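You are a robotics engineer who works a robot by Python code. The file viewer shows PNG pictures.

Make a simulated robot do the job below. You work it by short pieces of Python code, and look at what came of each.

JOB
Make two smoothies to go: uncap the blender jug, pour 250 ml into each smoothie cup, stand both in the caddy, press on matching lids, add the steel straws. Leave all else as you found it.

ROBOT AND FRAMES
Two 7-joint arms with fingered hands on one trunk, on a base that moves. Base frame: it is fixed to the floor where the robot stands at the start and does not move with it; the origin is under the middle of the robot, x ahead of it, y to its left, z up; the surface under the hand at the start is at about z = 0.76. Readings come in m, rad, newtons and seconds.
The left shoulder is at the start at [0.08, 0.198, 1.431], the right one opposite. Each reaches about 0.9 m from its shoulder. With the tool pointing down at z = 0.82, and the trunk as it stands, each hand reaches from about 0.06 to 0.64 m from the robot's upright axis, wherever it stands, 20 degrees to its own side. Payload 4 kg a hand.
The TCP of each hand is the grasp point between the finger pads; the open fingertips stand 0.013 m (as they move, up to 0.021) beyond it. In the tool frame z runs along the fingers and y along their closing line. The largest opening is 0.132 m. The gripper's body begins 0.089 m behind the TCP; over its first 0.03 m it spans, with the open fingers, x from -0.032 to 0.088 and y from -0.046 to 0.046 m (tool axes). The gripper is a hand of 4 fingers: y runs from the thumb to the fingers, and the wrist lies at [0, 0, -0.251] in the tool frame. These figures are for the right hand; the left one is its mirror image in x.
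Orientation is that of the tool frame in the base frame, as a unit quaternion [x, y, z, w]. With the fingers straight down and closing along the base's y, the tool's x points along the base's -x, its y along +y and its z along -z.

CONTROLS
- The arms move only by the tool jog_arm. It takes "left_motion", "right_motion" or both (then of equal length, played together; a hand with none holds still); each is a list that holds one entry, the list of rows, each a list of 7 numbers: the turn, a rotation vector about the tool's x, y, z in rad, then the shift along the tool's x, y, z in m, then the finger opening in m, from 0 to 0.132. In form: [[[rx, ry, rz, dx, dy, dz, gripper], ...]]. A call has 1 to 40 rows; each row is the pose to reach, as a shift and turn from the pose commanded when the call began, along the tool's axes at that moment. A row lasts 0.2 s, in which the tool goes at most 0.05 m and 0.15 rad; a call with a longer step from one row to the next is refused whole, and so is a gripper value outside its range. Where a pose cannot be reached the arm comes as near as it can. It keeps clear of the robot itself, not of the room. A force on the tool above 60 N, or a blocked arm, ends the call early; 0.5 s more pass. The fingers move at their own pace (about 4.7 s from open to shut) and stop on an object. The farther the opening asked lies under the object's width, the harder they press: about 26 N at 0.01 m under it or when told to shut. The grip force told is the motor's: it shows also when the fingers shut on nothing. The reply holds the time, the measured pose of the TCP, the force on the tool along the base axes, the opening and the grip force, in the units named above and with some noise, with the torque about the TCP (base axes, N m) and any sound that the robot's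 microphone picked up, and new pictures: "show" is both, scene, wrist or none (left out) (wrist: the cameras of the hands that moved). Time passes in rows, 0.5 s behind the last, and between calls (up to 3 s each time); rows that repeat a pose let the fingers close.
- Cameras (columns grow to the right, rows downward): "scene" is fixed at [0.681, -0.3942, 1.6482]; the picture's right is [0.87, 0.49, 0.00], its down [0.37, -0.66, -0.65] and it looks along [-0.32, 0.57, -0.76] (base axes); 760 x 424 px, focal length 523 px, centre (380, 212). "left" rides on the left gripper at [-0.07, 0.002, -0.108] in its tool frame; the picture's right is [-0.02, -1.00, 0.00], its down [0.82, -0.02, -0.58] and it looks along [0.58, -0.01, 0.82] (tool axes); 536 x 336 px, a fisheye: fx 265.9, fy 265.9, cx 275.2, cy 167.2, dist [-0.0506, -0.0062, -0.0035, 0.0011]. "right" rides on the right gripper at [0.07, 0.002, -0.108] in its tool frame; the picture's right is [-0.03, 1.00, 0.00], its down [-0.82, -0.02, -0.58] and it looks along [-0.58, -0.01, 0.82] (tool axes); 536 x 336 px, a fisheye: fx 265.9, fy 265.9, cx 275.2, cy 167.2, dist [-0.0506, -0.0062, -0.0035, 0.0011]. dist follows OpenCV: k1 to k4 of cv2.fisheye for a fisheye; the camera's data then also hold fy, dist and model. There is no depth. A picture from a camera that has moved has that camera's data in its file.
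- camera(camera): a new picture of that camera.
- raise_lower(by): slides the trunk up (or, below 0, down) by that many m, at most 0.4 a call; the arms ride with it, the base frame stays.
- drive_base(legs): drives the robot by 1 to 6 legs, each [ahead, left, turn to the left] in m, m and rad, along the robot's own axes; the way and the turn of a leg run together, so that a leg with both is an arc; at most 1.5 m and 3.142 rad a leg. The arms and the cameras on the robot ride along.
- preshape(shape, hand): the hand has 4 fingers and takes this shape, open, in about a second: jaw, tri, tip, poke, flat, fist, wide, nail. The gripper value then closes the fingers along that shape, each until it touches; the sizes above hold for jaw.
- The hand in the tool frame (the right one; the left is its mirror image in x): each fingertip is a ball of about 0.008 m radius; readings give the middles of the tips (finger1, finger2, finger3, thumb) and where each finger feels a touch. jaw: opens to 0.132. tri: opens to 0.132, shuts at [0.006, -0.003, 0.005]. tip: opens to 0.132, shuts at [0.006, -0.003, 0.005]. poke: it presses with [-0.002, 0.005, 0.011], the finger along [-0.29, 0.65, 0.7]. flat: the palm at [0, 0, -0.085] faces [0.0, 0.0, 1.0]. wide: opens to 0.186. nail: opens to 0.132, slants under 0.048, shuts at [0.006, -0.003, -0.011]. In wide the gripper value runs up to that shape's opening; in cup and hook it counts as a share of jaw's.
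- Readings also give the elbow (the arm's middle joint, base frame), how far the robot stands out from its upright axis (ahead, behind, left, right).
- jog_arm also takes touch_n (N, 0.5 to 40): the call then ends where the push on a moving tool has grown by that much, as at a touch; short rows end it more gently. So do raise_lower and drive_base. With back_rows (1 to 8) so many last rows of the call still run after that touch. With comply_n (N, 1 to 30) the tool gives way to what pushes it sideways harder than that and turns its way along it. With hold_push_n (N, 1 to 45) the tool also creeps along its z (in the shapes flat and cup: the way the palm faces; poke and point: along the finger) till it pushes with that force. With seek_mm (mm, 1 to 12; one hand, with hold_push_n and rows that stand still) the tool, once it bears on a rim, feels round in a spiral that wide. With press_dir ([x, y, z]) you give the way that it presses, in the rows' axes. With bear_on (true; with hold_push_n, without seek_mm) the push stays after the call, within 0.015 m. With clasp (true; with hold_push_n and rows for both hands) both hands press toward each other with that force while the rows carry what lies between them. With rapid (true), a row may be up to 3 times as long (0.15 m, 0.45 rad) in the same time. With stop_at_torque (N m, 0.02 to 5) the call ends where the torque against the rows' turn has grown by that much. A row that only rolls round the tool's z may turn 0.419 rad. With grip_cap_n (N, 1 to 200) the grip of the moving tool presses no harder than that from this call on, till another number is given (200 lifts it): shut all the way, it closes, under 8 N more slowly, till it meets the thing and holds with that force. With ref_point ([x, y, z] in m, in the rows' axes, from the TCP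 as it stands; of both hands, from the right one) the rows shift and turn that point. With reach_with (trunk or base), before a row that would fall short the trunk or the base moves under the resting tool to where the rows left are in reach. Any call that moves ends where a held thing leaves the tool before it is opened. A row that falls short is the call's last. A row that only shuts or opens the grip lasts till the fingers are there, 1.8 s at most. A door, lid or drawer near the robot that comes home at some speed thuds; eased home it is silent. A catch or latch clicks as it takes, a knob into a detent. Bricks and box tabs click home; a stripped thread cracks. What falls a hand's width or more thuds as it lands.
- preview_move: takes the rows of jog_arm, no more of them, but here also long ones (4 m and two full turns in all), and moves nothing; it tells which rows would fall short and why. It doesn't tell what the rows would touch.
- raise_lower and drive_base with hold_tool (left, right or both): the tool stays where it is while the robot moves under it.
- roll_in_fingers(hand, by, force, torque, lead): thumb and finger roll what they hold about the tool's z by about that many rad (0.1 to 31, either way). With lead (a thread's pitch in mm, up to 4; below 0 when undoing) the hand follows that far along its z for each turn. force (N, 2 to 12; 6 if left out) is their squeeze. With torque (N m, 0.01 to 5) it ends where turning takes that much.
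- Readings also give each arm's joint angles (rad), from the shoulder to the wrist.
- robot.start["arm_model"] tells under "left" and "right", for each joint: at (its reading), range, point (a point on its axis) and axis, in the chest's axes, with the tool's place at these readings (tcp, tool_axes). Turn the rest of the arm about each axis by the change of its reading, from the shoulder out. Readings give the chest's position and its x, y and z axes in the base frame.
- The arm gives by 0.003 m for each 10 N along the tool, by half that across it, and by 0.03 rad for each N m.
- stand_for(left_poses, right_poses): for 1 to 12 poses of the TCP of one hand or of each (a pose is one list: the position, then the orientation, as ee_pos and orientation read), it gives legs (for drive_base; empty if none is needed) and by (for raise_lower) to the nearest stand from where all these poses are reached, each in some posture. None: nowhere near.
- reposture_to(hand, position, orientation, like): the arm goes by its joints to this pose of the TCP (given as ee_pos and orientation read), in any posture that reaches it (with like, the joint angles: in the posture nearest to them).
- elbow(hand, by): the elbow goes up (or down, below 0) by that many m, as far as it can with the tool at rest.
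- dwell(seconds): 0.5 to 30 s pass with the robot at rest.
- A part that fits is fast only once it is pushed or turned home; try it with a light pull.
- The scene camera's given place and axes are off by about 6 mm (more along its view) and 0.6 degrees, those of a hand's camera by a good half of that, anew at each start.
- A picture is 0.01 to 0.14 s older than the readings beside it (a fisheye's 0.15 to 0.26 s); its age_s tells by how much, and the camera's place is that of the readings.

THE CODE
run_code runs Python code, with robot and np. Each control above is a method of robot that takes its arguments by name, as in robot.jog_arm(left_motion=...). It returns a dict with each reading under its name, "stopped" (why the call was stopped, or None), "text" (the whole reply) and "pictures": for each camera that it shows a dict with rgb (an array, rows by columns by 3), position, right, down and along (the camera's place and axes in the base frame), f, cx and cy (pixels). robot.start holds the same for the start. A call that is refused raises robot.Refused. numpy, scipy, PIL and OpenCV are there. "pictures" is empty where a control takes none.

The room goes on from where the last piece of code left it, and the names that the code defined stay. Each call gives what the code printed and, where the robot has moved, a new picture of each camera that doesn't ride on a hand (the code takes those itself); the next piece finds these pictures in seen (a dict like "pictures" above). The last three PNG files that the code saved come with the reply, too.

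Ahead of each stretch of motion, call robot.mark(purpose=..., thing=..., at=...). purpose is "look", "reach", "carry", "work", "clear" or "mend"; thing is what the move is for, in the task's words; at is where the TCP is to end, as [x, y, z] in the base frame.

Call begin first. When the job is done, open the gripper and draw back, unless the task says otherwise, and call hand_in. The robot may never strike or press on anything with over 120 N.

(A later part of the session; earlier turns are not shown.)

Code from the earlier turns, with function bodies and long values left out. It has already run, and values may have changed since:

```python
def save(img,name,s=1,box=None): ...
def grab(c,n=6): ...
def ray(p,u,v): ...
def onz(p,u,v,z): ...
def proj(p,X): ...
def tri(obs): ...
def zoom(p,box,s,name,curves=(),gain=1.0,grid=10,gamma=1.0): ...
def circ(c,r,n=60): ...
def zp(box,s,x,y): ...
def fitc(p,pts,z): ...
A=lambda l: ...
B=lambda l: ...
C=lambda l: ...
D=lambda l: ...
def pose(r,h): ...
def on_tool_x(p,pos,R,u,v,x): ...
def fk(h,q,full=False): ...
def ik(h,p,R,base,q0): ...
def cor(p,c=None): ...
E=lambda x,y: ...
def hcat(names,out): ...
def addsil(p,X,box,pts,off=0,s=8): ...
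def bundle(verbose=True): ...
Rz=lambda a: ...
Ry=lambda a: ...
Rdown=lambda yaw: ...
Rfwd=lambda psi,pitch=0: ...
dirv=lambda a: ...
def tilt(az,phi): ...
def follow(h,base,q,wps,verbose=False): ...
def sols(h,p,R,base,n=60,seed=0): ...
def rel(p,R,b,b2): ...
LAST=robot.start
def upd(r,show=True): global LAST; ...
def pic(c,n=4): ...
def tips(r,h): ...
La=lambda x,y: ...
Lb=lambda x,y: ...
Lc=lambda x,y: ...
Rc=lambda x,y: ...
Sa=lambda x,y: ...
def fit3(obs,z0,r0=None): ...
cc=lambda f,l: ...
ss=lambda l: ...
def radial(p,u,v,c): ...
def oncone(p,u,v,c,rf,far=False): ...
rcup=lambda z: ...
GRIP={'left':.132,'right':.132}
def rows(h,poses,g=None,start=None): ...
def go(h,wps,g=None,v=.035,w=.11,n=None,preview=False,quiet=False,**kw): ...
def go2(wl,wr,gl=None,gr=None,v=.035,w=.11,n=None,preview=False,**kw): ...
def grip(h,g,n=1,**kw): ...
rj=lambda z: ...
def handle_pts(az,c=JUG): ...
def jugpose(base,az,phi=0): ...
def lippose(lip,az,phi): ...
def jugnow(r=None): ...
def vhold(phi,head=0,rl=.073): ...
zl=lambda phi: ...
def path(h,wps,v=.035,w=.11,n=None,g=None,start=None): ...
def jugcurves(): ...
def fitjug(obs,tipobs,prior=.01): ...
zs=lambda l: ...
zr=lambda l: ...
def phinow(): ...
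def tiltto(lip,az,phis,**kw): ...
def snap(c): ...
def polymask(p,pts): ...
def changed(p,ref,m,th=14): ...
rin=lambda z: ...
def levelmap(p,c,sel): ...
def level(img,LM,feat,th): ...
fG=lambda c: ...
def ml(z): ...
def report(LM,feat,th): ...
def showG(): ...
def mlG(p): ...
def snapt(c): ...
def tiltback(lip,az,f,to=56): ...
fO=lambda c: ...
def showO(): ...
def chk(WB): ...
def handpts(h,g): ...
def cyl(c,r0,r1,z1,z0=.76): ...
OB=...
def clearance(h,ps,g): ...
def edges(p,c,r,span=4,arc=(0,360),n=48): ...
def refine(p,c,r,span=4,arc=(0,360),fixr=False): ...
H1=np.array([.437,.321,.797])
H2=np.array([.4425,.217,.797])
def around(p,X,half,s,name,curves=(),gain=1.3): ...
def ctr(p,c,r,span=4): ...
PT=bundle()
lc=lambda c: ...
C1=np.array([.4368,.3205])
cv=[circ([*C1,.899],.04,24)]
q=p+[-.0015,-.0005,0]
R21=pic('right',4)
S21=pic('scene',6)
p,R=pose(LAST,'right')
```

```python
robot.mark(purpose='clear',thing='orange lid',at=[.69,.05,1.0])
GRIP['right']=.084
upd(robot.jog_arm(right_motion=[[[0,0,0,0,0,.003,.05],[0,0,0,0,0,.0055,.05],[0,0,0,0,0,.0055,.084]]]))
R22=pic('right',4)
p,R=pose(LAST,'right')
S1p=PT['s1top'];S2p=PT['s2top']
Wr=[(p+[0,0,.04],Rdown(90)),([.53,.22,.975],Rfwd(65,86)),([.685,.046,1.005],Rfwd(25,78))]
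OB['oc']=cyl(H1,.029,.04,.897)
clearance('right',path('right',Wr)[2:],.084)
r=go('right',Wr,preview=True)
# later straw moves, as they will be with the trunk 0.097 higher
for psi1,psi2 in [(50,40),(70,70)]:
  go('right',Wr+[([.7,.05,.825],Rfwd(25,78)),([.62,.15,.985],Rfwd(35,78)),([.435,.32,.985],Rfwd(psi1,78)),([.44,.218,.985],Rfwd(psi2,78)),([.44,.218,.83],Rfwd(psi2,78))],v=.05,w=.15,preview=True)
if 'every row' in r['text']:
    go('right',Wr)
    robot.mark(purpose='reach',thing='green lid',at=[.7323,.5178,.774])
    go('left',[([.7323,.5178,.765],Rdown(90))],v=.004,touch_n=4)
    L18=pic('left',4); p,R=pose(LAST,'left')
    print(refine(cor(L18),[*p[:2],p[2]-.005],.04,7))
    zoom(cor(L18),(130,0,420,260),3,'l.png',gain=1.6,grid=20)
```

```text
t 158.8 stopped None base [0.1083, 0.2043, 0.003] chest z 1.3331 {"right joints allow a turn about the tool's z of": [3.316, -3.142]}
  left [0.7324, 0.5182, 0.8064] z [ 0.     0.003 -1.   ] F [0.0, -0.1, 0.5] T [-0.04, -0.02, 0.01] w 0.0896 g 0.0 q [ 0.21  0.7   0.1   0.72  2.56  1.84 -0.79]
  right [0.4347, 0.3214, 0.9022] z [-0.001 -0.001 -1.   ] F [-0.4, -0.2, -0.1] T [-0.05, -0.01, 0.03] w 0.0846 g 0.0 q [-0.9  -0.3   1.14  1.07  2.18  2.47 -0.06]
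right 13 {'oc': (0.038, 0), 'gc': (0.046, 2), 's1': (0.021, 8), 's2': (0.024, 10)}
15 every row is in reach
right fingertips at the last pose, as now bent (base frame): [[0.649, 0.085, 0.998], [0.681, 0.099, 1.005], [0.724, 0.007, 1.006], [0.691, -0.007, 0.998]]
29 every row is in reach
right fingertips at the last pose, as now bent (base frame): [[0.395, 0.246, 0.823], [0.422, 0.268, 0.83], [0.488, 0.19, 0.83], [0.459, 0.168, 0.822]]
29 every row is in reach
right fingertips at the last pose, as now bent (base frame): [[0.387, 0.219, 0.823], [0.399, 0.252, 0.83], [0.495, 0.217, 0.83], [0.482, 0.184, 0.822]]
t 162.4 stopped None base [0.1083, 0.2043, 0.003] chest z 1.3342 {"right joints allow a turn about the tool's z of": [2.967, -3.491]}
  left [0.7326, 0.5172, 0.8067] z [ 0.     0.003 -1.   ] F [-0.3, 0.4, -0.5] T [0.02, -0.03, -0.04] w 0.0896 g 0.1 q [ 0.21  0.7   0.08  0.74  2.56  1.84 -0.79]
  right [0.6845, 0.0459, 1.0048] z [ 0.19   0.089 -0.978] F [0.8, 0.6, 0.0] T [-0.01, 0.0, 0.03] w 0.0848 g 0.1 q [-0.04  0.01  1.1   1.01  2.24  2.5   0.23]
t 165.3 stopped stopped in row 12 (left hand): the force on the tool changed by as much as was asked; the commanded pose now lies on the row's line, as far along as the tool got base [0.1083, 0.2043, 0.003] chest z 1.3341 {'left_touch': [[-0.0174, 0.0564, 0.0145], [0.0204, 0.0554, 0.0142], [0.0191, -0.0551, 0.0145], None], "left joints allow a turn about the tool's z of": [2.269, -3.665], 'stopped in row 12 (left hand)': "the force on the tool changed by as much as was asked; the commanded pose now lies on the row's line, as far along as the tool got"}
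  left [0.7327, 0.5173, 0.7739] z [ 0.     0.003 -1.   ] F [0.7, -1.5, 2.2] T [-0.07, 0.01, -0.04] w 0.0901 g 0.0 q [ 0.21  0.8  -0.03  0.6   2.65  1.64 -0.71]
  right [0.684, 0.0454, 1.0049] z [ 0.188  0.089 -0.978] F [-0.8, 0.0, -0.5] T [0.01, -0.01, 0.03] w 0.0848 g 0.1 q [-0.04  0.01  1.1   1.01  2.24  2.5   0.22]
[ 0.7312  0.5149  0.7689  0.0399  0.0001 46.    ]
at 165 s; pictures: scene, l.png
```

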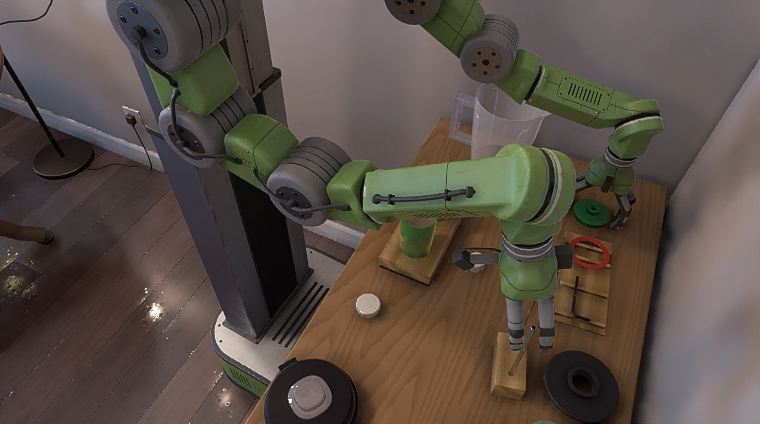

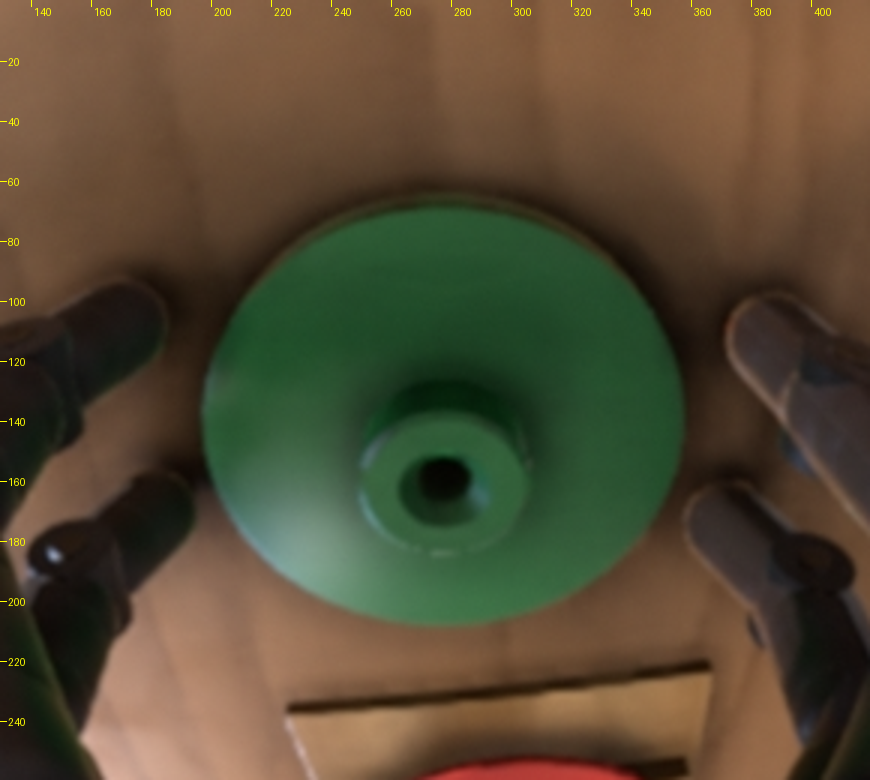

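```python
R23=pic('right',6)
GRIP['left']=.05
upd(robot.jog_arm(left_motion=[[[0,0,0,.001,.0005,-.0001,.08],[0,0,0,.001,.0005,0,.05]]],grip_cap_n=20))
print(LAST['left_fingertips'])
if LAST['left_width']>.058 and all(t is not None for t in LAST['left_touch']):
    C2=np.array([.4405,.2175])
    robot.mark(purpose='carry',thing='green lid',at=[*C2,.904])
    upd(robot.raise_lower(by=.094))
    Wl=[([.69,.43,.91],Rdown(90)),([.57,.27,.95],Rdown(90)),([*C2,.95],Rdown(90))]
    clearance('left',path('left',Wl,.028),.064)
    go('left',Wl+[([*C2,.89],Rdown(90))],preview=True)
L19=pic('left',4); zoom(cor(L19),(130,0,420,260),3,'l.png',gain=1.6,grid=20)
```

```text
t 166.7 stopped None base [0.1083, 0.2044, 0.003] chest z 1.3342 {'left_touch': [[-0.0147, 0.0345, 0.0053], [0.017, 0.0353, 0.0061], [0.0167, -0.0383, 0.0045], [-0.0177, -0.0365, 0.0072]], "left joints allow a turn about the tool's z of": [2.269, -3.665]}
  left [0.7317, 0.5169, 0.7749] z [ 0.001  0.001 -1.   ] F [-0.4, -0.3, 2.9] T [-0.03, -0.06, 0.02] w 0.0645 g 20.2 q [ 0.21  0.79 -0.02  0.62  2.64  1.66 -0.71]
  right [0.6844, 0.0456, 1.005] z [ 0.19   0.089 -0.978] F [0.2, 0.3, 0.4] T [0.02, 0.01, 0.0] w 0.0848 g 0.1 q [-0.04  0.01  1.1   1.01  2.24  2.5   0.22]
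[[-0.0183, 0.0371, 0.0044], [0.0181, 0.0383, 0.0048], [0.0176, -0.0426, 0.0058], [-0.0189, -0.0406, 0.0051]]
t 168.3 stopped None base [0.1083, 0.2043, 0.003] chest z 1.4267 {'left_touch': [[-0.0145, 0.0343, 0.0048], [0.0177, 0.0353, 0.006], [0.0168, -0.0383, 0.0059], [-0.0174, -0.0368, 0.0074]]}
  left [0.7322, 0.5167, 0.8674] z [-0.001  0.004 -1.   ] F [0.1, 0.7, 0.3] T [0.0, 0.05, 0.01] w 0.0644 g 20.0 q [ 0.21  0.78 -0.01  0.61  2.64  1.66 -0.71]
  right [0.6837, 0.0455, 1.0993] z [ 0.188  0.089 -0.978] F [0.1, 0.6, 1.1] T [-0.01, 0.03, 0.0] w 0.0848 g 0.1 q [-0.04  0.    1.1   1.01  2.24  2.5   0.23]
left 19 {'jug': (0.078, 4), 'oc': (0.043, 14), 'gc': (0.029, 18)}
17 every row is in reach
left fingertips at the last pose, as now bent (base frame): [[0.402, 0.235, 0.886], [0.401, 0.199, 0.886], [0.483, 0.199, 0.886], [0.481, 0.236, 0.886]]
at 168 s; pictures: scene, l.png
```

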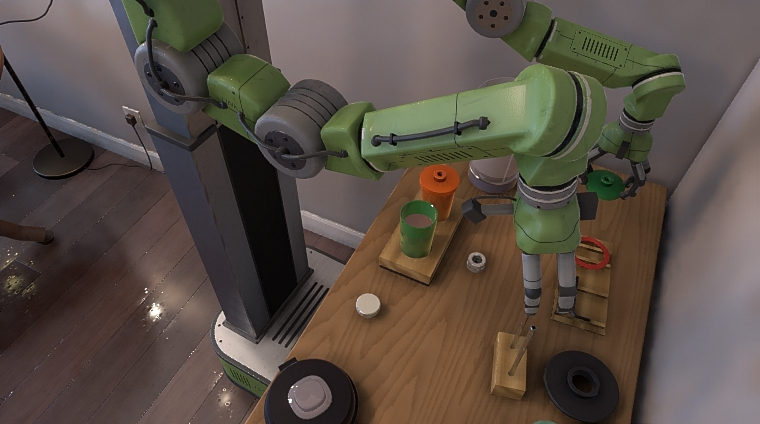

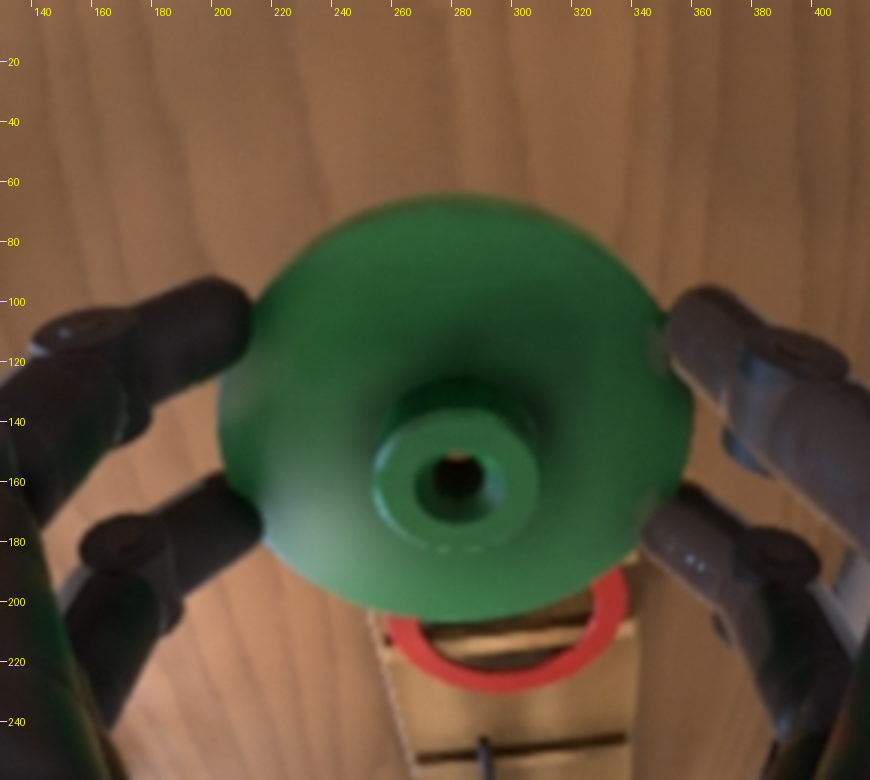

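```python
S24=pic('scene',6); cg=refine(cor(S24),[*C2,.896],.036,2); print('green rim scene',cg, 'orange lid scene',refine(cor(S24),[*C1,.897],.04,2,arc=(10,170),fixr=True))
Wl[-1]=([cg[0]-.0015,cg[1]+.001,.95],Rdown(90))
go('left',Wl,v=.03)
L20=pic('left',6); S25=pic('scene',6); p,R=pose(LAST,'left')
oL=refine(cor(L20),p+[.001,-.001,-.006],.040,6); print('lid',oL)
print('rim',refine(cor(L20),cg[:3],.036,3,arc=(40,140),fixr=True))
cv=[circ(cg[:3],.036,36),circ(oL[:3],.04,24)]
zoom(cor(L20),(175,15,385,235),4,'r.png',cv,gain=1.6,grid=20); zoom(cor(S25),(375,150,475,260),8,'s.png',cv,gain=1.3); hcat(['r.png','s.png'],'a.png')
```

```text
green rim scene [ 0.4418  0.2167  0.896   0.0346  0.0005 47.    ] orange lid scene [ 0.4356  0.3209  0.897   0.04    0.0003 46.    ]
t 173.1 stopped None base [0.1083, 0.2043, 0.003] chest z 1.4273 {'left_touch': [[-0.015, 0.0341, 0.0055], [0.0169, 0.035, 0.0063], [0.0168, -0.038, 0.0053], [-0.0171, -0.0373, 0.0073]], "left joints allow a turn about the tool's z of": [2.793, -3.665]}
  left [0.4413, 0.2178, 0.9514] z [-0.003 -0.003 -1.   ] F [0.9, -0.7, -0.4] T [-0.01, -0.01, 0.02] w 0.064 g 20.2 q [-0.63 -0.36  0.61  1.73  2.07  2.61 -0.44]
  right [0.6841, 0.0437, 1.1004] z [ 0.19   0.089 -0.978] F [0.5, 0.4, -0.1] T [-0.02, -0.01, -0.01] w 0.0848 g 0.1 q [-0.04  0.01  1.1   1.01  2.24  2.5   0.23]
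lid [ 0.4417  0.2152  0.9454  0.0401  0.0001 43.    ]
rim [ 0.4414  0.2175  0.896   0.036   0.0001 46.    ]
at 173 s; pictures: scene, a.png
```

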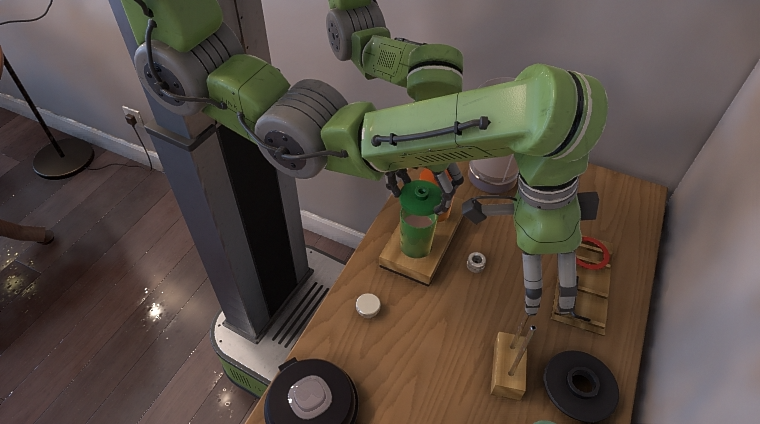

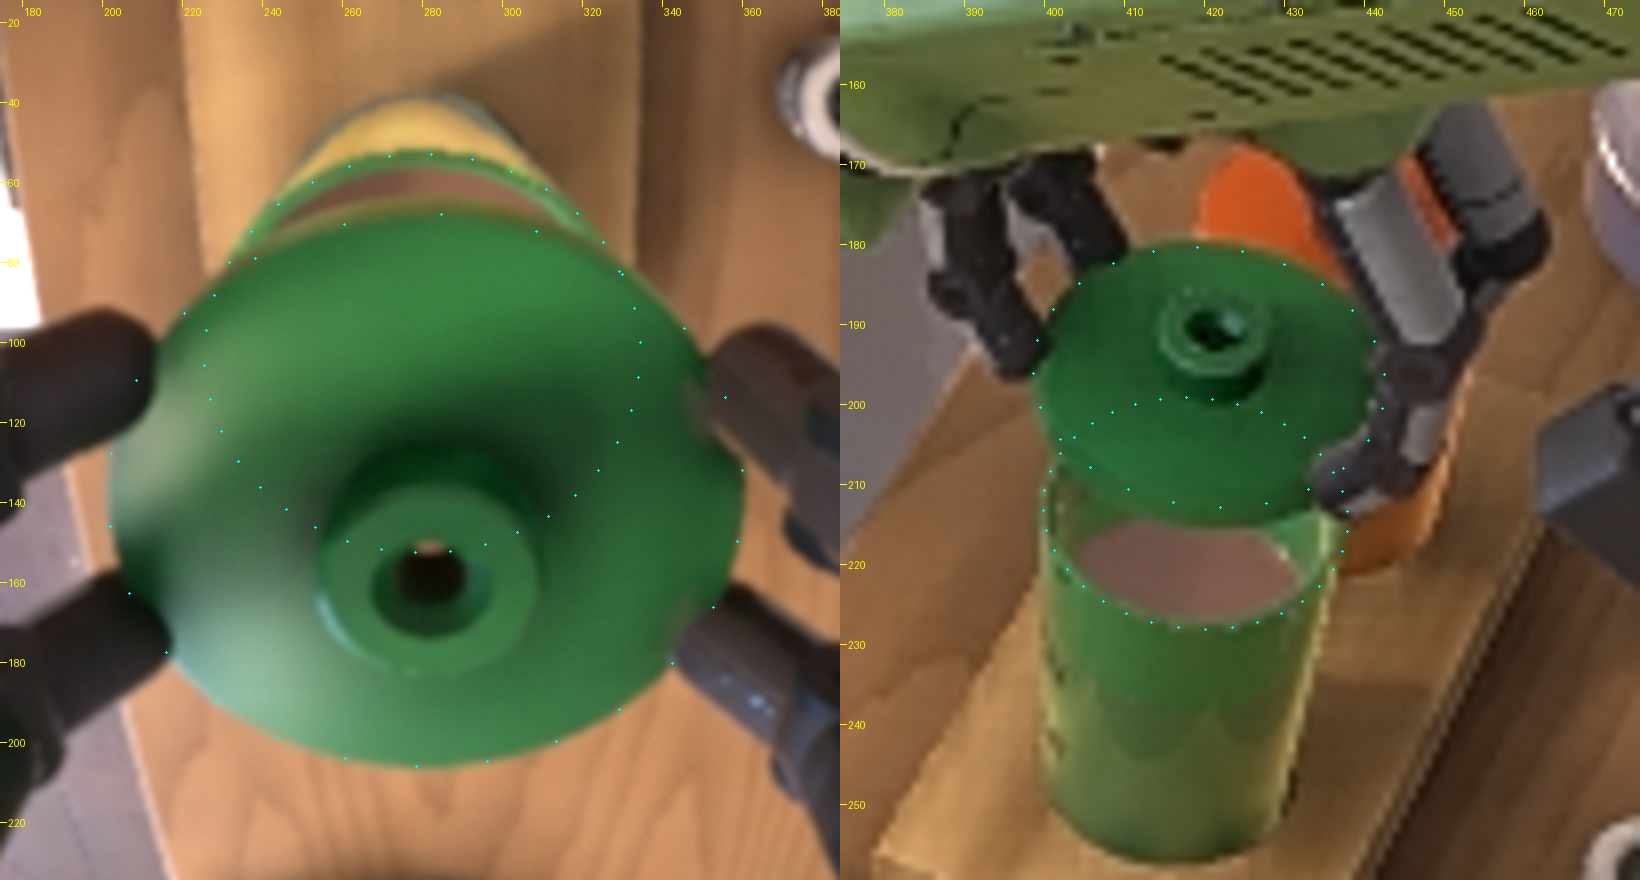

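```python
p,R=pose(LAST,'left'); tgt=p[:2]+[-.0005,.0014]
go('left',[([*tgt,.925],Rdown(90)),([*tgt,.896],Rdown(90))],v=.005,touch_n=5)
p,R=pose(LAST,'left'); print('off',p[:2]-tgt)
if LAST['stopped'] and p[2]<.914:
    robot.mark(purpose='work',thing='press on the green lid',at=[*tgt,.902])
    q=np.r_[tgt,p[2]]
    upd(robot.jog_arm(left_motion=rows('left',[(q,R)]*10),hold_push_n=22,grip_cap_n=200))
L21=pic('left',4); S26=pic('scene',6)
zoom(cor(L21),(175,15,385,235),4,'r.png',gain=1.6,grid=20); zoom(cor(S26),(375,150,475,260),8,'s.png',[circ([*cg[:2],.897],.04,24)],gain=1.3); hcat(['r.png','s.png'],'a.png')
```

```text
t 176.4 stopped stopped in row 14 (left hand): the force on the tool changed by as much as was asked; the commanded pose now lies on the row's line, as far along as the tool got base [0.1083, 0.2043, 0.003] chest z 1.4251 {'left_touch': [[-0.0154, 0.0334, 0.0049], [0.0169, 0.0351, 0.0059], [0.0165, -0.0378, 0.0045], [-0.0161, -0.0368, 0.0071]], "left joints allow a turn about the tool's z of": [2.793, -3.316], 'stopped in row 14 (left hand)': "the force on the tool changed by as much as was asked; the commanded pose now lies on the row's line, as far along as the tool got"}
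  left [0.4392, 0.2186, 0.9041] z [ 0.003  0.    -1.   ] F [1.6, -0.6, 0.8] T [-0.02, -0.01, -0.01] w 0.0639 g 20.0 q [-0.63 -0.3   0.42  1.74  2.26  2.35 -0.25]
  right [0.685, 0.0445, 1.0993] z [ 0.188  0.089 -0.978] F [-0.4, -0.3, 0.3] T [0.03, 0.0, -0.03] w 0.0848 g 0.1 q [-0.04  0.01  1.1   1.01  2.24  2.5   0.23]
off [-0.0016 -0.0006]
t 178.6 stopped None base [0.1083, 0.2043, 0.003] chest z 1.4273 {'left_mean force': [-3.16, 2.57, 19.67], 'left_touch': [[-0.0156, 0.0326, 0.0041], [0.0171, 0.0353, 0.0047], [0.0162, -0.0378, 0.0044], [-0.0161, -0.0359, 0.0048]], 'right_mean force': [0.13, -0.07, 0.18], "left joints allow a turn about the tool's z of": [2.793, -3.142], 'heard': 'snap'}
  left [0.4407, 0.2161, 0.8992] z [ 0.011 -0.008 -1.   ] F [-1.1, 2.8, 19.9] T [-0.04, 0.0, -0.01] w 0.0634 g 26.3 q [-0.63 -0.29  0.4   1.74  2.29  2.32 -0.22]
  right [0.6825, 0.044, 1.0997] z [ 0.19   0.087 -0.978] F [0.3, 0.0, 0.7] T [-0.02, 0.05, 0.03] w 0.0848 g 0.2 q [-0.04  0.02  1.1   1.01  2.25  2.49  0.23]
at 179 s; pictures: scene, a.png
```

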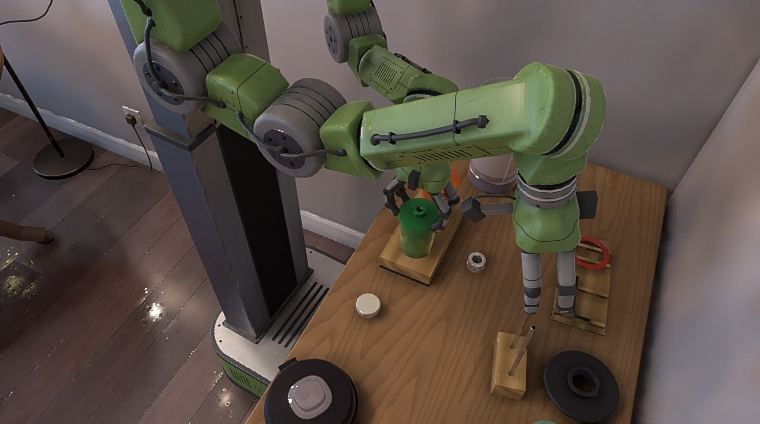

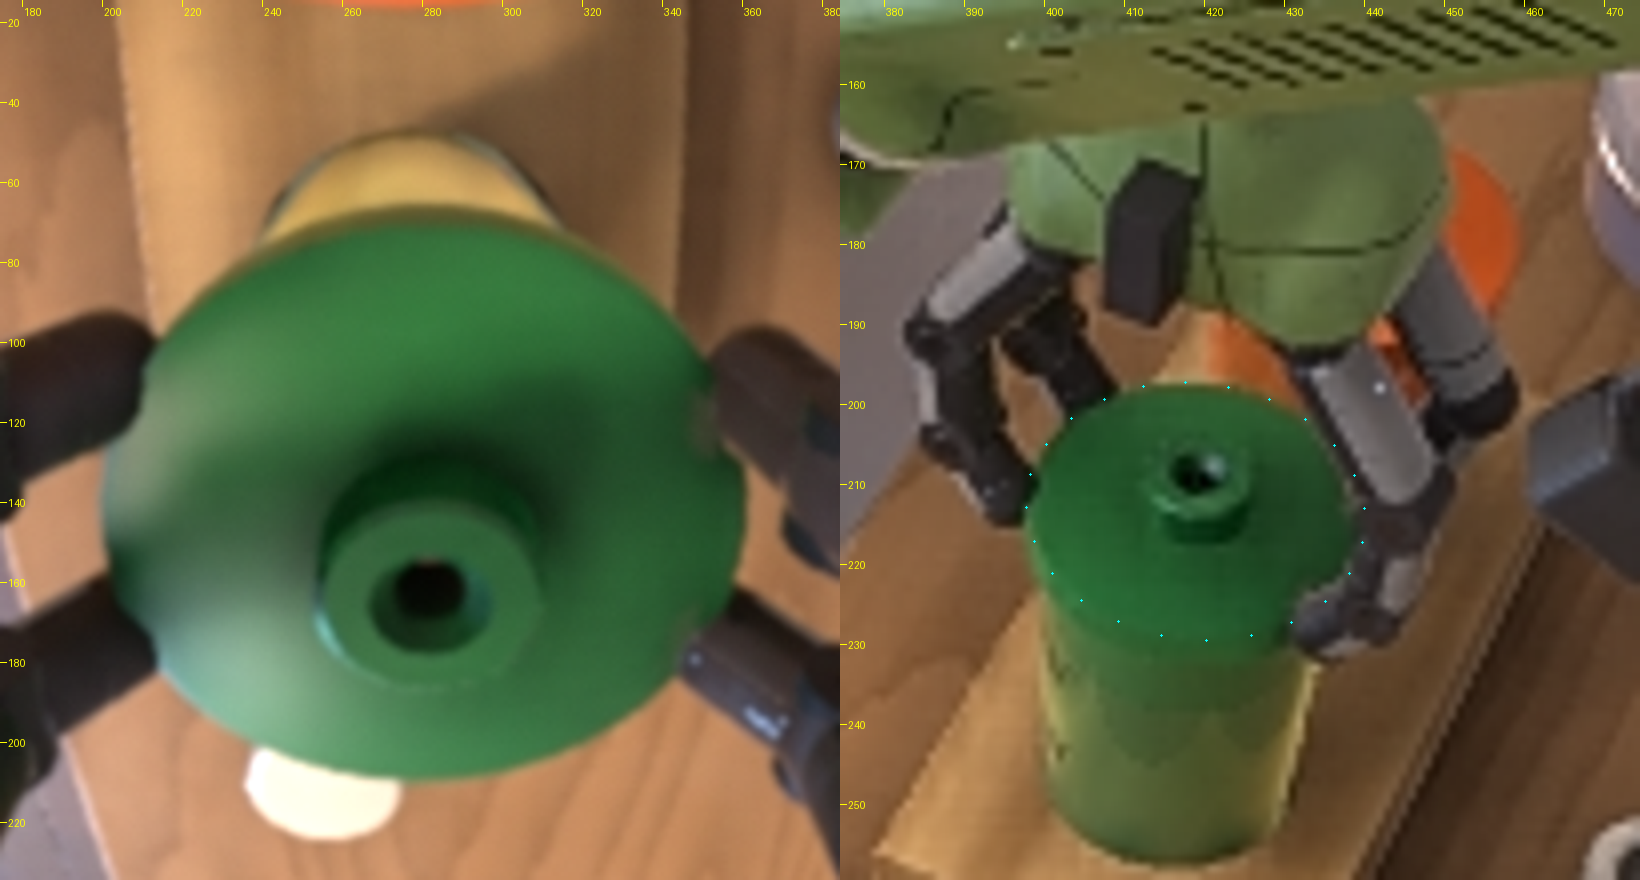

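```python
robot.mark(purpose='work',thing='check the green lid with a light pull',at=[*tgt,.906])
upd(robot.jog_arm(left_motion=[[[0,0,0,0,0,-z,.05] for z in [.005,.010,.014,.0165,.0165,.0165,.0165]]]))
```

```text
t 180.1 stopped None base [0.1083, 0.2043, 0.003] chest z 1.4259 {'left_mean force': [-0.18, 0.09, -3.81], 'left_touch': [[-0.0153, 0.0327, 0.005], [0.0175, 0.0349, 0.0058], [0.0165, -0.038, 0.0053], [-0.016, -0.0364, 0.0058]], 'right_mean force': [-0.17, 0.1, -0.13], "left joints allow a turn about the tool's z of": [2.793, -3.316]}
  left [0.4401, 0.2184, 0.9063] z [ 0.003  0.    -1.   ] F [0.2, -0.3, -3.9] T [0.0, 0.01, 0.01] w 0.0633 g 26.3 q [-0.63 -0.3   0.42  1.74  2.25  2.37 -0.26]
  right [0.6851, 0.0447, 1.1009] z [ 0.188  0.089 -0.978] F [-0.5, -0.3, 0.8] T [-0.02, 0.01, -0.01] w 0.0848 g 0.0 q [-0.04  0.01  1.1   1.01  2.24  2.5   0.23]
at 180 s; pictures: scene
```

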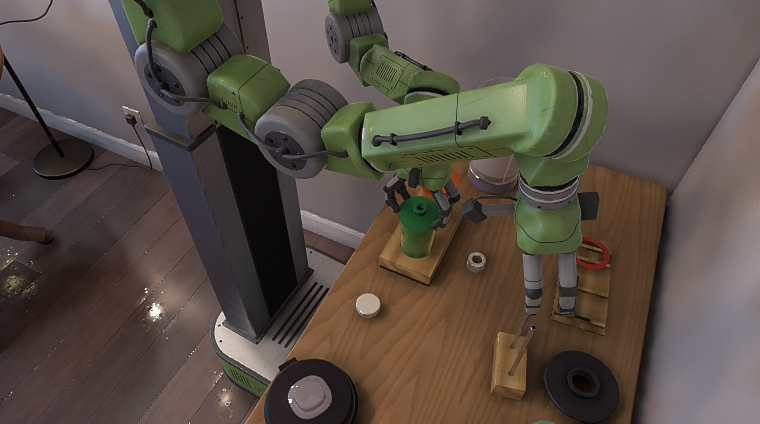

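```python
robot.mark(purpose='clear',thing='green lid',at=[.30,.48,1.0])
GRIP['left']=.086
upd(robot.jog_arm(left_motion=[[[0,0,0,0,0,.003,.05],[0,0,0,0,0,.0055,.05],[0,0,0,0,0,.0055,.086]]]))
L22=pic('left',4)
p,R=pose(LAST,'left')
OB['oc']=cyl(H1,.029,.04,.91);OB['gc']=cyl(H2,.029,.04,.91)
for end,Re in [([.30,.47,.99],Rdown(125)),([.33,.48,1.0],tilt(20,12)@Rdown(120)),([.36,.49,1.03],tilt(20,15)@Rdown(115)),([.45,.52,1.05],tilt(20,8)@Rdown(95))]:
    Wl=[(p+[0,0,.045],Rdown(90)),([.41,.33,.985],Rdown(100)),(end,Re)]
    ps=path('left',Wl); clearance('left',ps[3:],.11); go('left',Wl,preview=True)
```

```text
t 182.1 stopped None base [0.1083, 0.2043, 0.003] chest z 1.426 {"left joints allow a turn about the tool's z of": [2.793, -3.316]}
  left [0.4409, 0.2184, 0.9017] z [ 0.003  0.    -1.   ] F [-0.1, 0.6, 1.0] T [0.01, 0.02, 0.01] w 0.0861 g 0.0 q [-0.63 -0.29  0.41  1.73  2.26  2.35 -0.24]
  right [0.6848, 0.0447, 1.1008] z [ 0.19   0.089 -0.978] F [0.5, 0.4, -0.5] T [-0.04, 0.0, -0.01] w 0.0848 g 0.0 q [-0.04  0.01  1.1   1.01  2.24  2.5   0.23]
left 10 {'jug': (0.031, 5), 'handle': (0.026, 7), 'oc': (0.052, 0), 'gc': (0.048, 0)}
13 left hand would fall short: row 10, 11, 12, 13 (row 10: the arm would meet the robot's body; short by 0.009 m and 0.017 rad; no clear posture reaches the last pose from here; it does with the base 0.1 m ahead and 0.0 to the left; it does with the tool turned by [-0.209, -0.157, 0.0] rad about the base axes; with reach_with the robot looks for a place from which the rows are in reach)
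left fingertips at the last pose, as now bent (base frame): [[0.248, 0.456, 0.985], [0.268, 0.426, 0.985], [0.353, 0.485, 0.985], [0.332, 0.514, 0.985]]
left 9 {'jug': (0.018, 5), 'handle': (0.018, 8), 'oc': (0.05, 0), 'gc': (0.049, 0)}
12 left hand would fall short: row 9, 10, 11, 12 (row 9: the arm would meet the robot's body; short by 0.007 m and 0.017 rad; no clear posture reaches the last pose from here; it does with the base 0.0 m ahead and 0.1 to the left; it does with the tool turned by [-0.122, -0.506, 0.07] rad about the base axes; with reach_with the robot looks for a place from which the rows are in reach)
left fingertips at the last pose, as now bent (base frame): [[0.277, 0.471, 1.006], [0.294, 0.439, 1.005], [0.382, 0.49, 0.984], [0.363, 0.521, 0.985]]
left 9 {'jug': (0.007, 6), 'handle': (0.045, 7), 'oc': (0.047, 0), 'gc': (0.048, 0)}
12 left hand would fall short: row 9, 10, 11, 12 (row 9: the arm would meet the robot's body; short by 0.01 m and 0.017 rad; no clear posture reaches the last pose from here; it does with the base 0.0 m ahead and 0.2 to the left; it does with the tool turned by [0.471, -0.192, -0.105] rad about the base axes; with reach_with the robot looks for a place from which the rows are in reach)
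left fingertips at the last pose, as now bent (base frame): [[0.307, 0.485, 1.039], [0.321, 0.452, 1.038], [0.412, 0.495, 1.011], [0.396, 0.527, 1.012]]
left 10 {'jug': (0.01, 5), 'spout': (0.051, 9), 'handle': (0.078, 7), 'oc': (0.045, 0), 'gc': (0.046, 0), 'wall': (0.063, 9)}
13 left hand would fall short: row 9, 10, 11, 12, 13 (row 9: the arm would meet the robot's body; short by 0.004 m and 0.0 rad; no clear posture reaches the last pose from here; it does with the base 0.0 m ahead and 0.1 to the left; it does with the tool turned by [0.017, -0.262, 0.017] rad about the base axes; with reach_with the robot looks for a place from which the rows are in reach)
left fingertips at the last pose, as now bent (base frame): [[0.398, 0.534, 1.051], [0.4, 0.498, 1.053], [0.502, 0.506, 1.039], [0.498, 0.542, 1.037]]
at 182 s; pictures: scene
```

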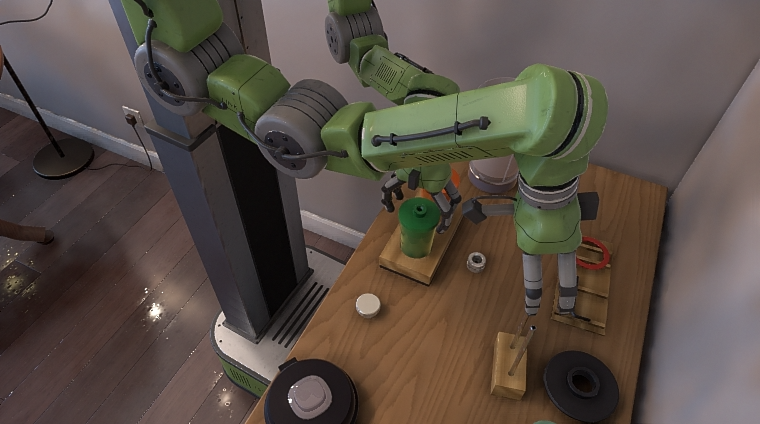

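```python
b=LAST['robot x, y, heading']
for end,Re in [([.27,.475,.97],Rfwd(85,45)),([.28,.45,.96],Rfwd(85,55)),([.29,.49,.98],Rfwd(80,25))]:
    Wl=[(p+[0,0,.045],Rdown(90)),([.36,.29,.97],Rfwd(90,75)),(end,Re)]
    ps=path('left',Wl); clearance('left',ps[3:],.132); go('left',Wl,preview=True)
    follow('left',(*b,1.426),np.array(LAST['left_joint angles']),[('w',*w) for w in Wl],True)
```

```text
left 10 {'jug': (0.075, 8), 'handle': (0.043, 9), 'oc': (0.04, 4), 'gc': (0.039, 0)}
13 left hand would fall short: row 10, 11, 12, 13 (row 10: joint 2, 6 at its end (1 is at the shoulder); short by 0.032 m and 0.087 rad; the last pose is in reach with the trunk moved by -0.7 m; with reach_with the robot looks for a place from which the rows are in reach)
left fingertips at the last pose, as now bent (base frame): [[0.221, 0.496, 0.979], [0.217, 0.471, 0.954], [0.321, 0.462, 0.954], [0.322, 0.487, 0.979]]
w          err 0.000 q [-0.63 -0.35  0.57  1.74  2.09  2.59 -0.42] elb [0.2  0.39 1.11]
w          err 0.000 q [-0.81 -0.84  1.04  1.67  1.66  2.84 -0.55] elb [0.15 0.44 1.16]
w          err 0.019 q [-0.87 -1.13  0.7   1.98  1.28  2.84 -0.64] elb [0.07 0.55 1.19]
left 9 {'jug': (0.074, 8), 'handle': (0.051, 8), 'oc': (0.04, 4), 'gc': (0.039, 0)}
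12 every row is in reach
left fingertips at the last pose, as now bent (base frame): [[0.231, 0.473, 0.966], [0.227, 0.443, 0.946], [0.331, 0.434, 0.946], [0.332, 0.464, 0.966]]
w          err 0.000 q [-0.63 -0.35  0.57  1.74  2.09  2.59 -0.42] elb [0.2  0.39 1.11]
w          err 0.000 q [-0.81 -0.84  1.04  1.67  1.66  2.84 -0.55] elb [0.15 0.44 1.16]
w          err 0.000 q [-0.89 -1.13  0.73  2.02  1.44  2.8  -0.56] elb [0.07 0.54 1.19]
left 12 {'jug': (0.054, 11), 'handle': (0.036, 11), 'oc': (0.042, 2), 'gc': (0.038, 0)}
15 left hand would fall short: row 9, 10, 11, 12, 13, 14, 15 (row 9: joint 2, 6 at its end (1 is at the shoulder); short by 0.018 m and 0.07 rad; the last pose is in reach with the trunk moved by -0.7 m; with reach_with the robot looks for a place from which the rows are in reach)
left fingertips at the last pose, as now bent (base frame): [[0.242, 0.511, 0.994], [0.238, 0.497, 0.961], [0.341, 0.478, 0.961], [0.342, 0.493, 0.994]]
w          err 0.000 q [-0.63 -0.35  0.57  1.74  2.09  2.59 -0.42] elb [0.2  0.39 1.11]
w          err 0.000 q [-0.81 -0.84  1.04  1.67  1.66  2.84 -0.55] elb [0.15 0.44 1.16]
w          err 0.040 q [-0.89 -1.13  0.95  1.52  1.    2.84 -0.69] elb [0.1  0.52 1.18]
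at 182 s; pictures: scene
```

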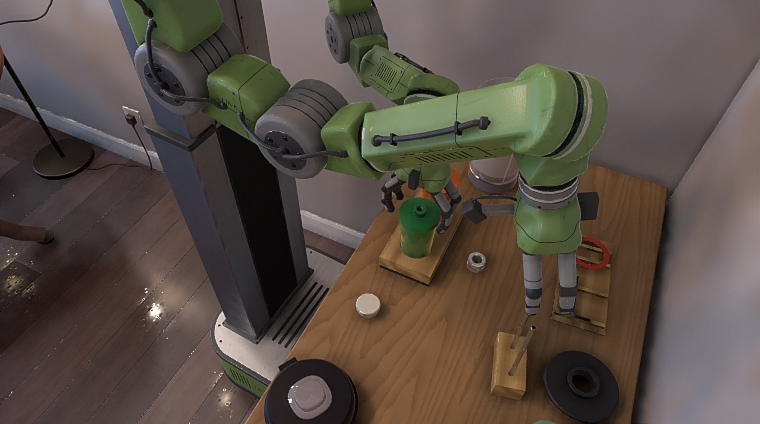

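```python
Wl=[(p+[0,0,.045],Rdown(90)),([.57,.30,.99],Rdown(75)),([.685,.53,1.04],Rdown(50))]
ps=path('left',Wl); clearance('left',ps[3:],.132); print(len(ps))
pr_,Rr_=pose(LAST,'right')
pr2=path('right',[([.7,.05,.92],Rfwd(25,78)),([.7,.05,1.0],Rfwd(25,78)),([.58,.19,1.08],Rfwd(45,78)),([.435,.32,1.085],Rfwd(65,78)),([.435,.32,.925],Rfwd(65,78))],v=.05,w=.15)
ml=rows('left',ps+[ps[-1]]*len(pr2)); mr=rows('right',[(pr_,Rr_)]*len(ps)+pr2)
print(len(ml[0])); print(robot.preview_move(left_motion=ml,right_motion=mr)['text'])
```

```text
left 13 {'jug': (0.035, 7), 'spout': (0.035, 8), 'oc': (0.052, 0), 'gc': (0.047, 0)}
16
35
every row is in reach
left fingertips at the last pose, as now bent (base frame): [[0.658, 0.576, 1.035], [0.634, 0.549, 1.035], [0.713, 0.482, 1.035], [0.736, 0.511, 1.035]]
right fingertips at the last pose, as now bent (base frame): [[0.382, 0.326, 0.915], [0.396, 0.359, 0.922], [0.488, 0.316, 0.922], [0.472, 0.283, 0.915]]
at 182 s; pictures: scene
```

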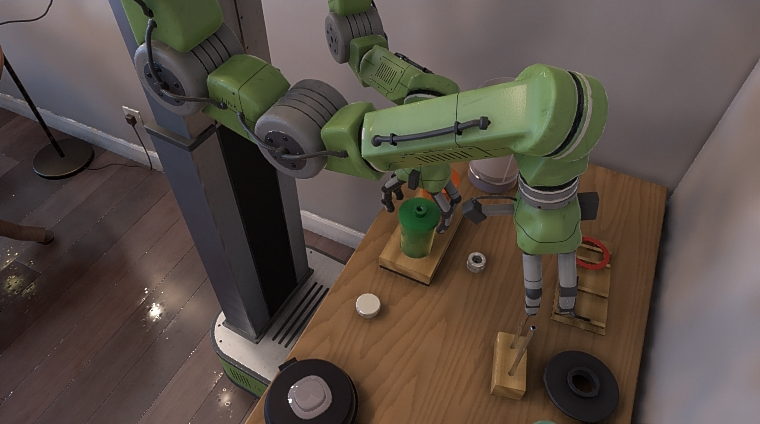

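```python
PIN=np.array([.006,-.003,.005])
def pinpose(X,psi,pitch=78):
    R=Rfwd(psi,pitch); return np.array(X)-R@PIN,R
robot.mark(purpose='reach',thing='steel straw',at=pinpose([*S2p[:2],.926],100)[0].tolist())
upd(robot.preshape(shape='tip',hand='right')); print(LAST['right_fingertips'])
n=19
go2(Wl,[pinpose([*S2p[:2],.99],100)],gl=np.interp(np.arange(n),[0,3,12],[.086,.086,.132]),gr=np.interp(np.arange(n),[0,17],[.126,.026]),n=n)
print(LAST['right_fingertips'])
R24=pic('right',6); S27=pic('scene',6); L23=pic('left',4)
line=lambda a,b,n=12:np.linspace(a,b,n)
cv=[line(PT['s1bot'],S1p),line(PT['s2bot'],S2p),tips(LAST,'right')]
zoom(cor(R24),(0,0,536,336),2,'r.png',cv,gain=1.4,grid=20); zoom(cor(S27),(470,220,610,410),5,'s.png',cv,gain=1.3); zoom(cor(L23),(0,0,536,336),2,'l.png',gain=1.4,grid=20)
```

```text
t 183.0 stopped None base [0.1083, 0.2043, 0.003] chest z 1.426 {}
  left [0.4409, 0.2184, 0.9017] z [ 0.003  0.    -1.   ] F [0.3, -0.3, 0.7] T [0.01, -0.01, -0.01] w 0.0862 g 0.1 q [-0.63 -0.29  0.41  1.73  2.26  2.35 -0.24]
  right [0.6848, 0.0447, 1.1008] z [ 0.19   0.089 -0.978] F [0.4, -0.2, 0.8] T [-0.01, -0.02, 0.02] w 0.1268 g 0.1 q [-0.04  0.01  1.1   1.01  2.24  2.5   0.23]
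[[0.0185, 0.0744, 0.0046], [-0.0175, 0.0745, 0.005], [-0.0186, -0.0741, 0.0056], [0.0192, -0.0736, 0.0046]]
t 187.3 stopped None base [0.1083, 0.2043, 0.003] chest z 1.4281 {"left joints allow a turn about the tool's z of": [1.222, -5.236], "right joints allow a turn about the tool's z of": [4.014, -2.094]}
  left [0.6834, 0.5294, 1.0394] z [-0.004 -0.006 -1.   ] F [-0.1, -1.2, -0.3] T [0.02, -0.03, 0.01] w 0.131 g 0.0 q [ 0.26  0.27  0.83  0.81  2.18  2.48 -1.93]
  right [0.6993, 0.0554, 0.9955] z [-0.039  0.199 -0.979] F [-0.2, 0.5, 0.2] T [0.0, -0.01, 0.03] w 0.0237 g 0.1 q [ 0.    0.27  0.86  0.62  2.55  2.23 -0.93]
[[0.0178, 0.0175, 0.0038], [-0.0166, 0.0177, 0.0035], [-0.0181, -0.0181, 0.0042], [0.0183, -0.0171, 0.0048]]
at 187 s; pictures: scene, r.png, s.png, l.png
```

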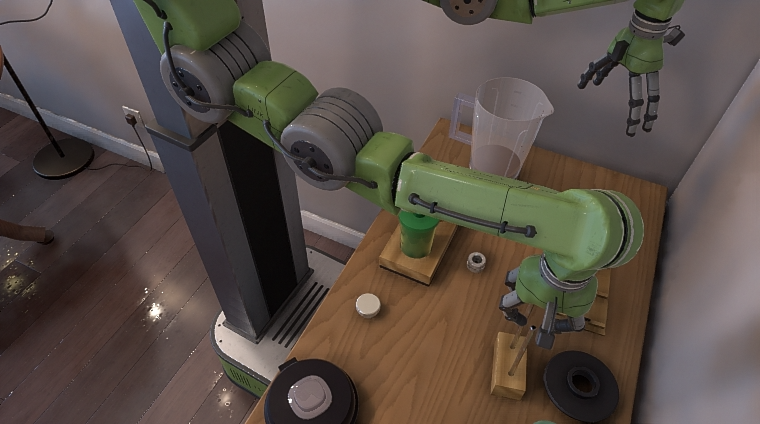

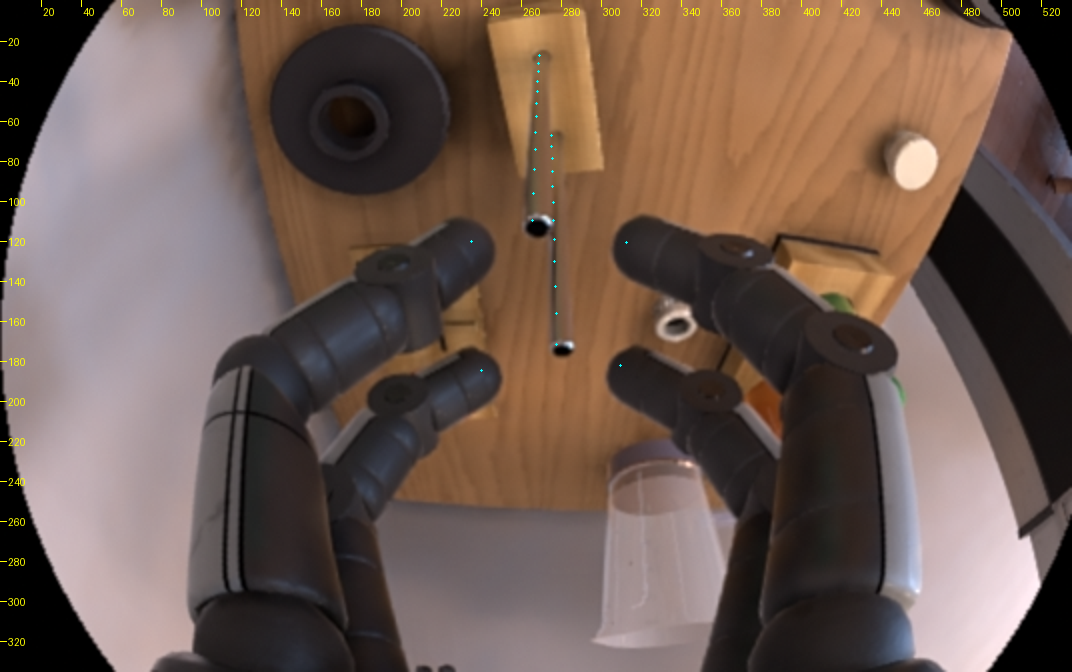

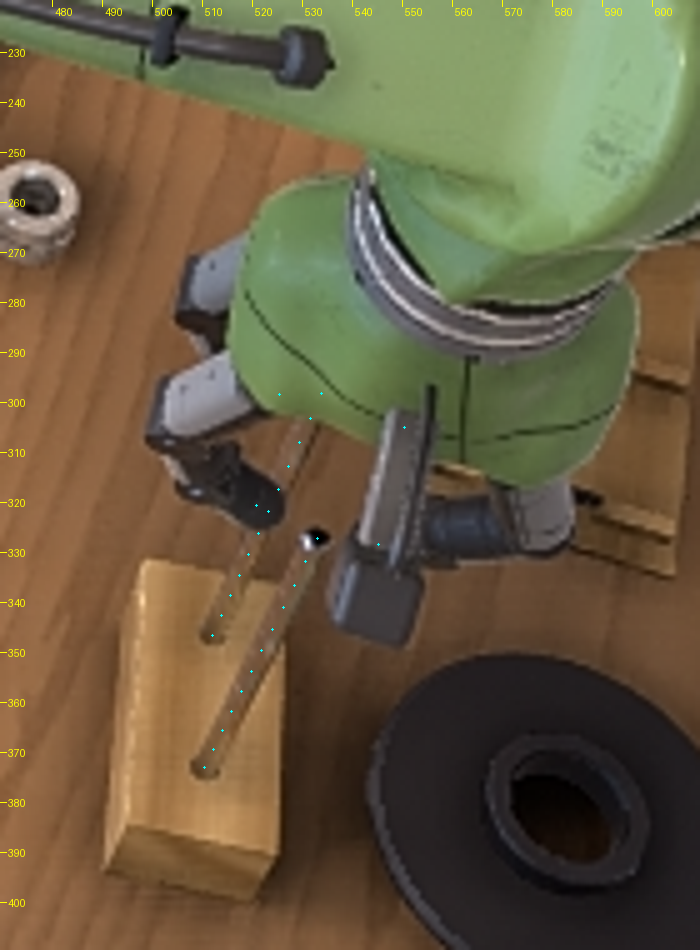

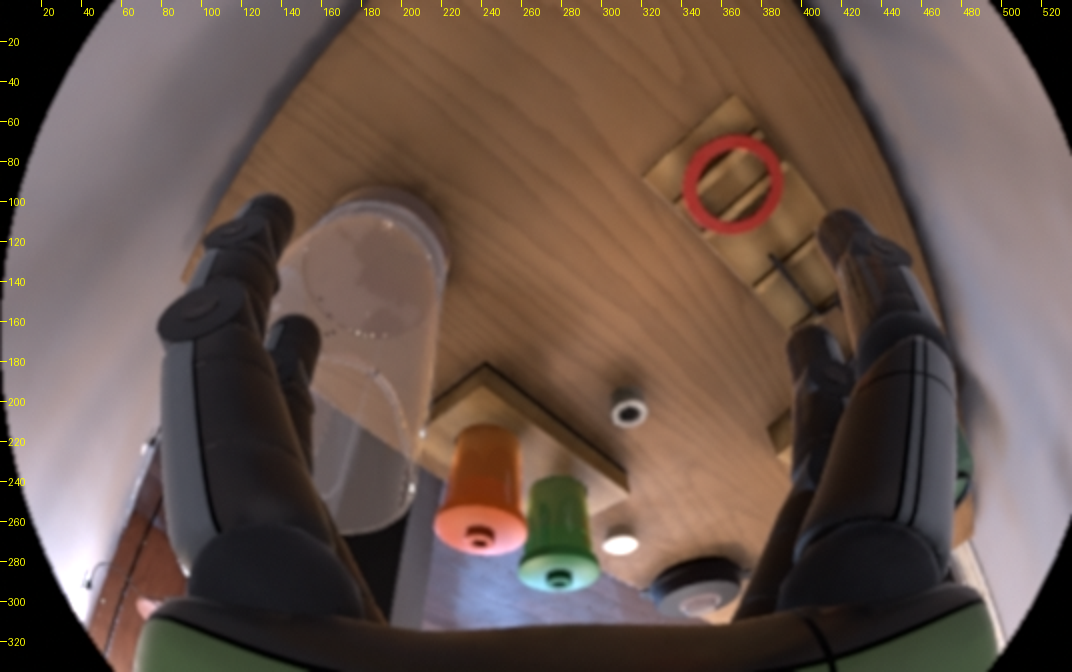

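```python
PIN=np.array([-.0175,0,.004])
X2=np.array([.7041,.0507])
robot.mark(purpose='reach',thing='steel straw',at=pinpose([*X2,.928],100)[0].tolist())
go('right',[pinpose([*X2,.97],100),pinpose([*X2,.928],100)],v=.015)
p,R=pose(LAST,'right'); print('pin',p+R@PIN)
R25=pic('right',6); S28=pic('scene',6)
cv=[line(PT['s1bot'],S1p),line(PT['s2bot'],S2p),tips(LAST,'right'),[p+R@PIN]]
zoom(cor(R25),(190,0,360,260),4,'r.png',cv,gain=1.4,grid=20); zoom(cor(S28),(480,290,580,410),8,'s.png',cv,gain=1.3); hcat(['r.png','s.png'],'a.png')
```

```text
t 189.5 stopped None base [0.1083, 0.2043, 0.003] chest z 1.4281 {"right joints allow a turn about the tool's z of": [3.84, -2.094]}
  left [0.6839, 0.5294, 1.0393] z [-0.001 -0.007 -1.   ] F [-0.1, 0.0, -0.5] T [-0.01, 0.02, 0.0] w 0.131 g 0.0 q [ 0.26  0.28  0.83  0.81  2.18  2.48 -1.92]
  right [0.7079, 0.0323, 0.9281] z [-0.033  0.202 -0.979] F [0.1, 0.2, 0.5] T [0.03, -0.02, 0.04] w 0.0254 g 0.0 q [ 0.05  0.37  0.63  0.59  2.69  1.98 -0.87]
pin [0.70477783 0.04997455 0.92776499]
at 189 s; pictures: scene, a.png
```

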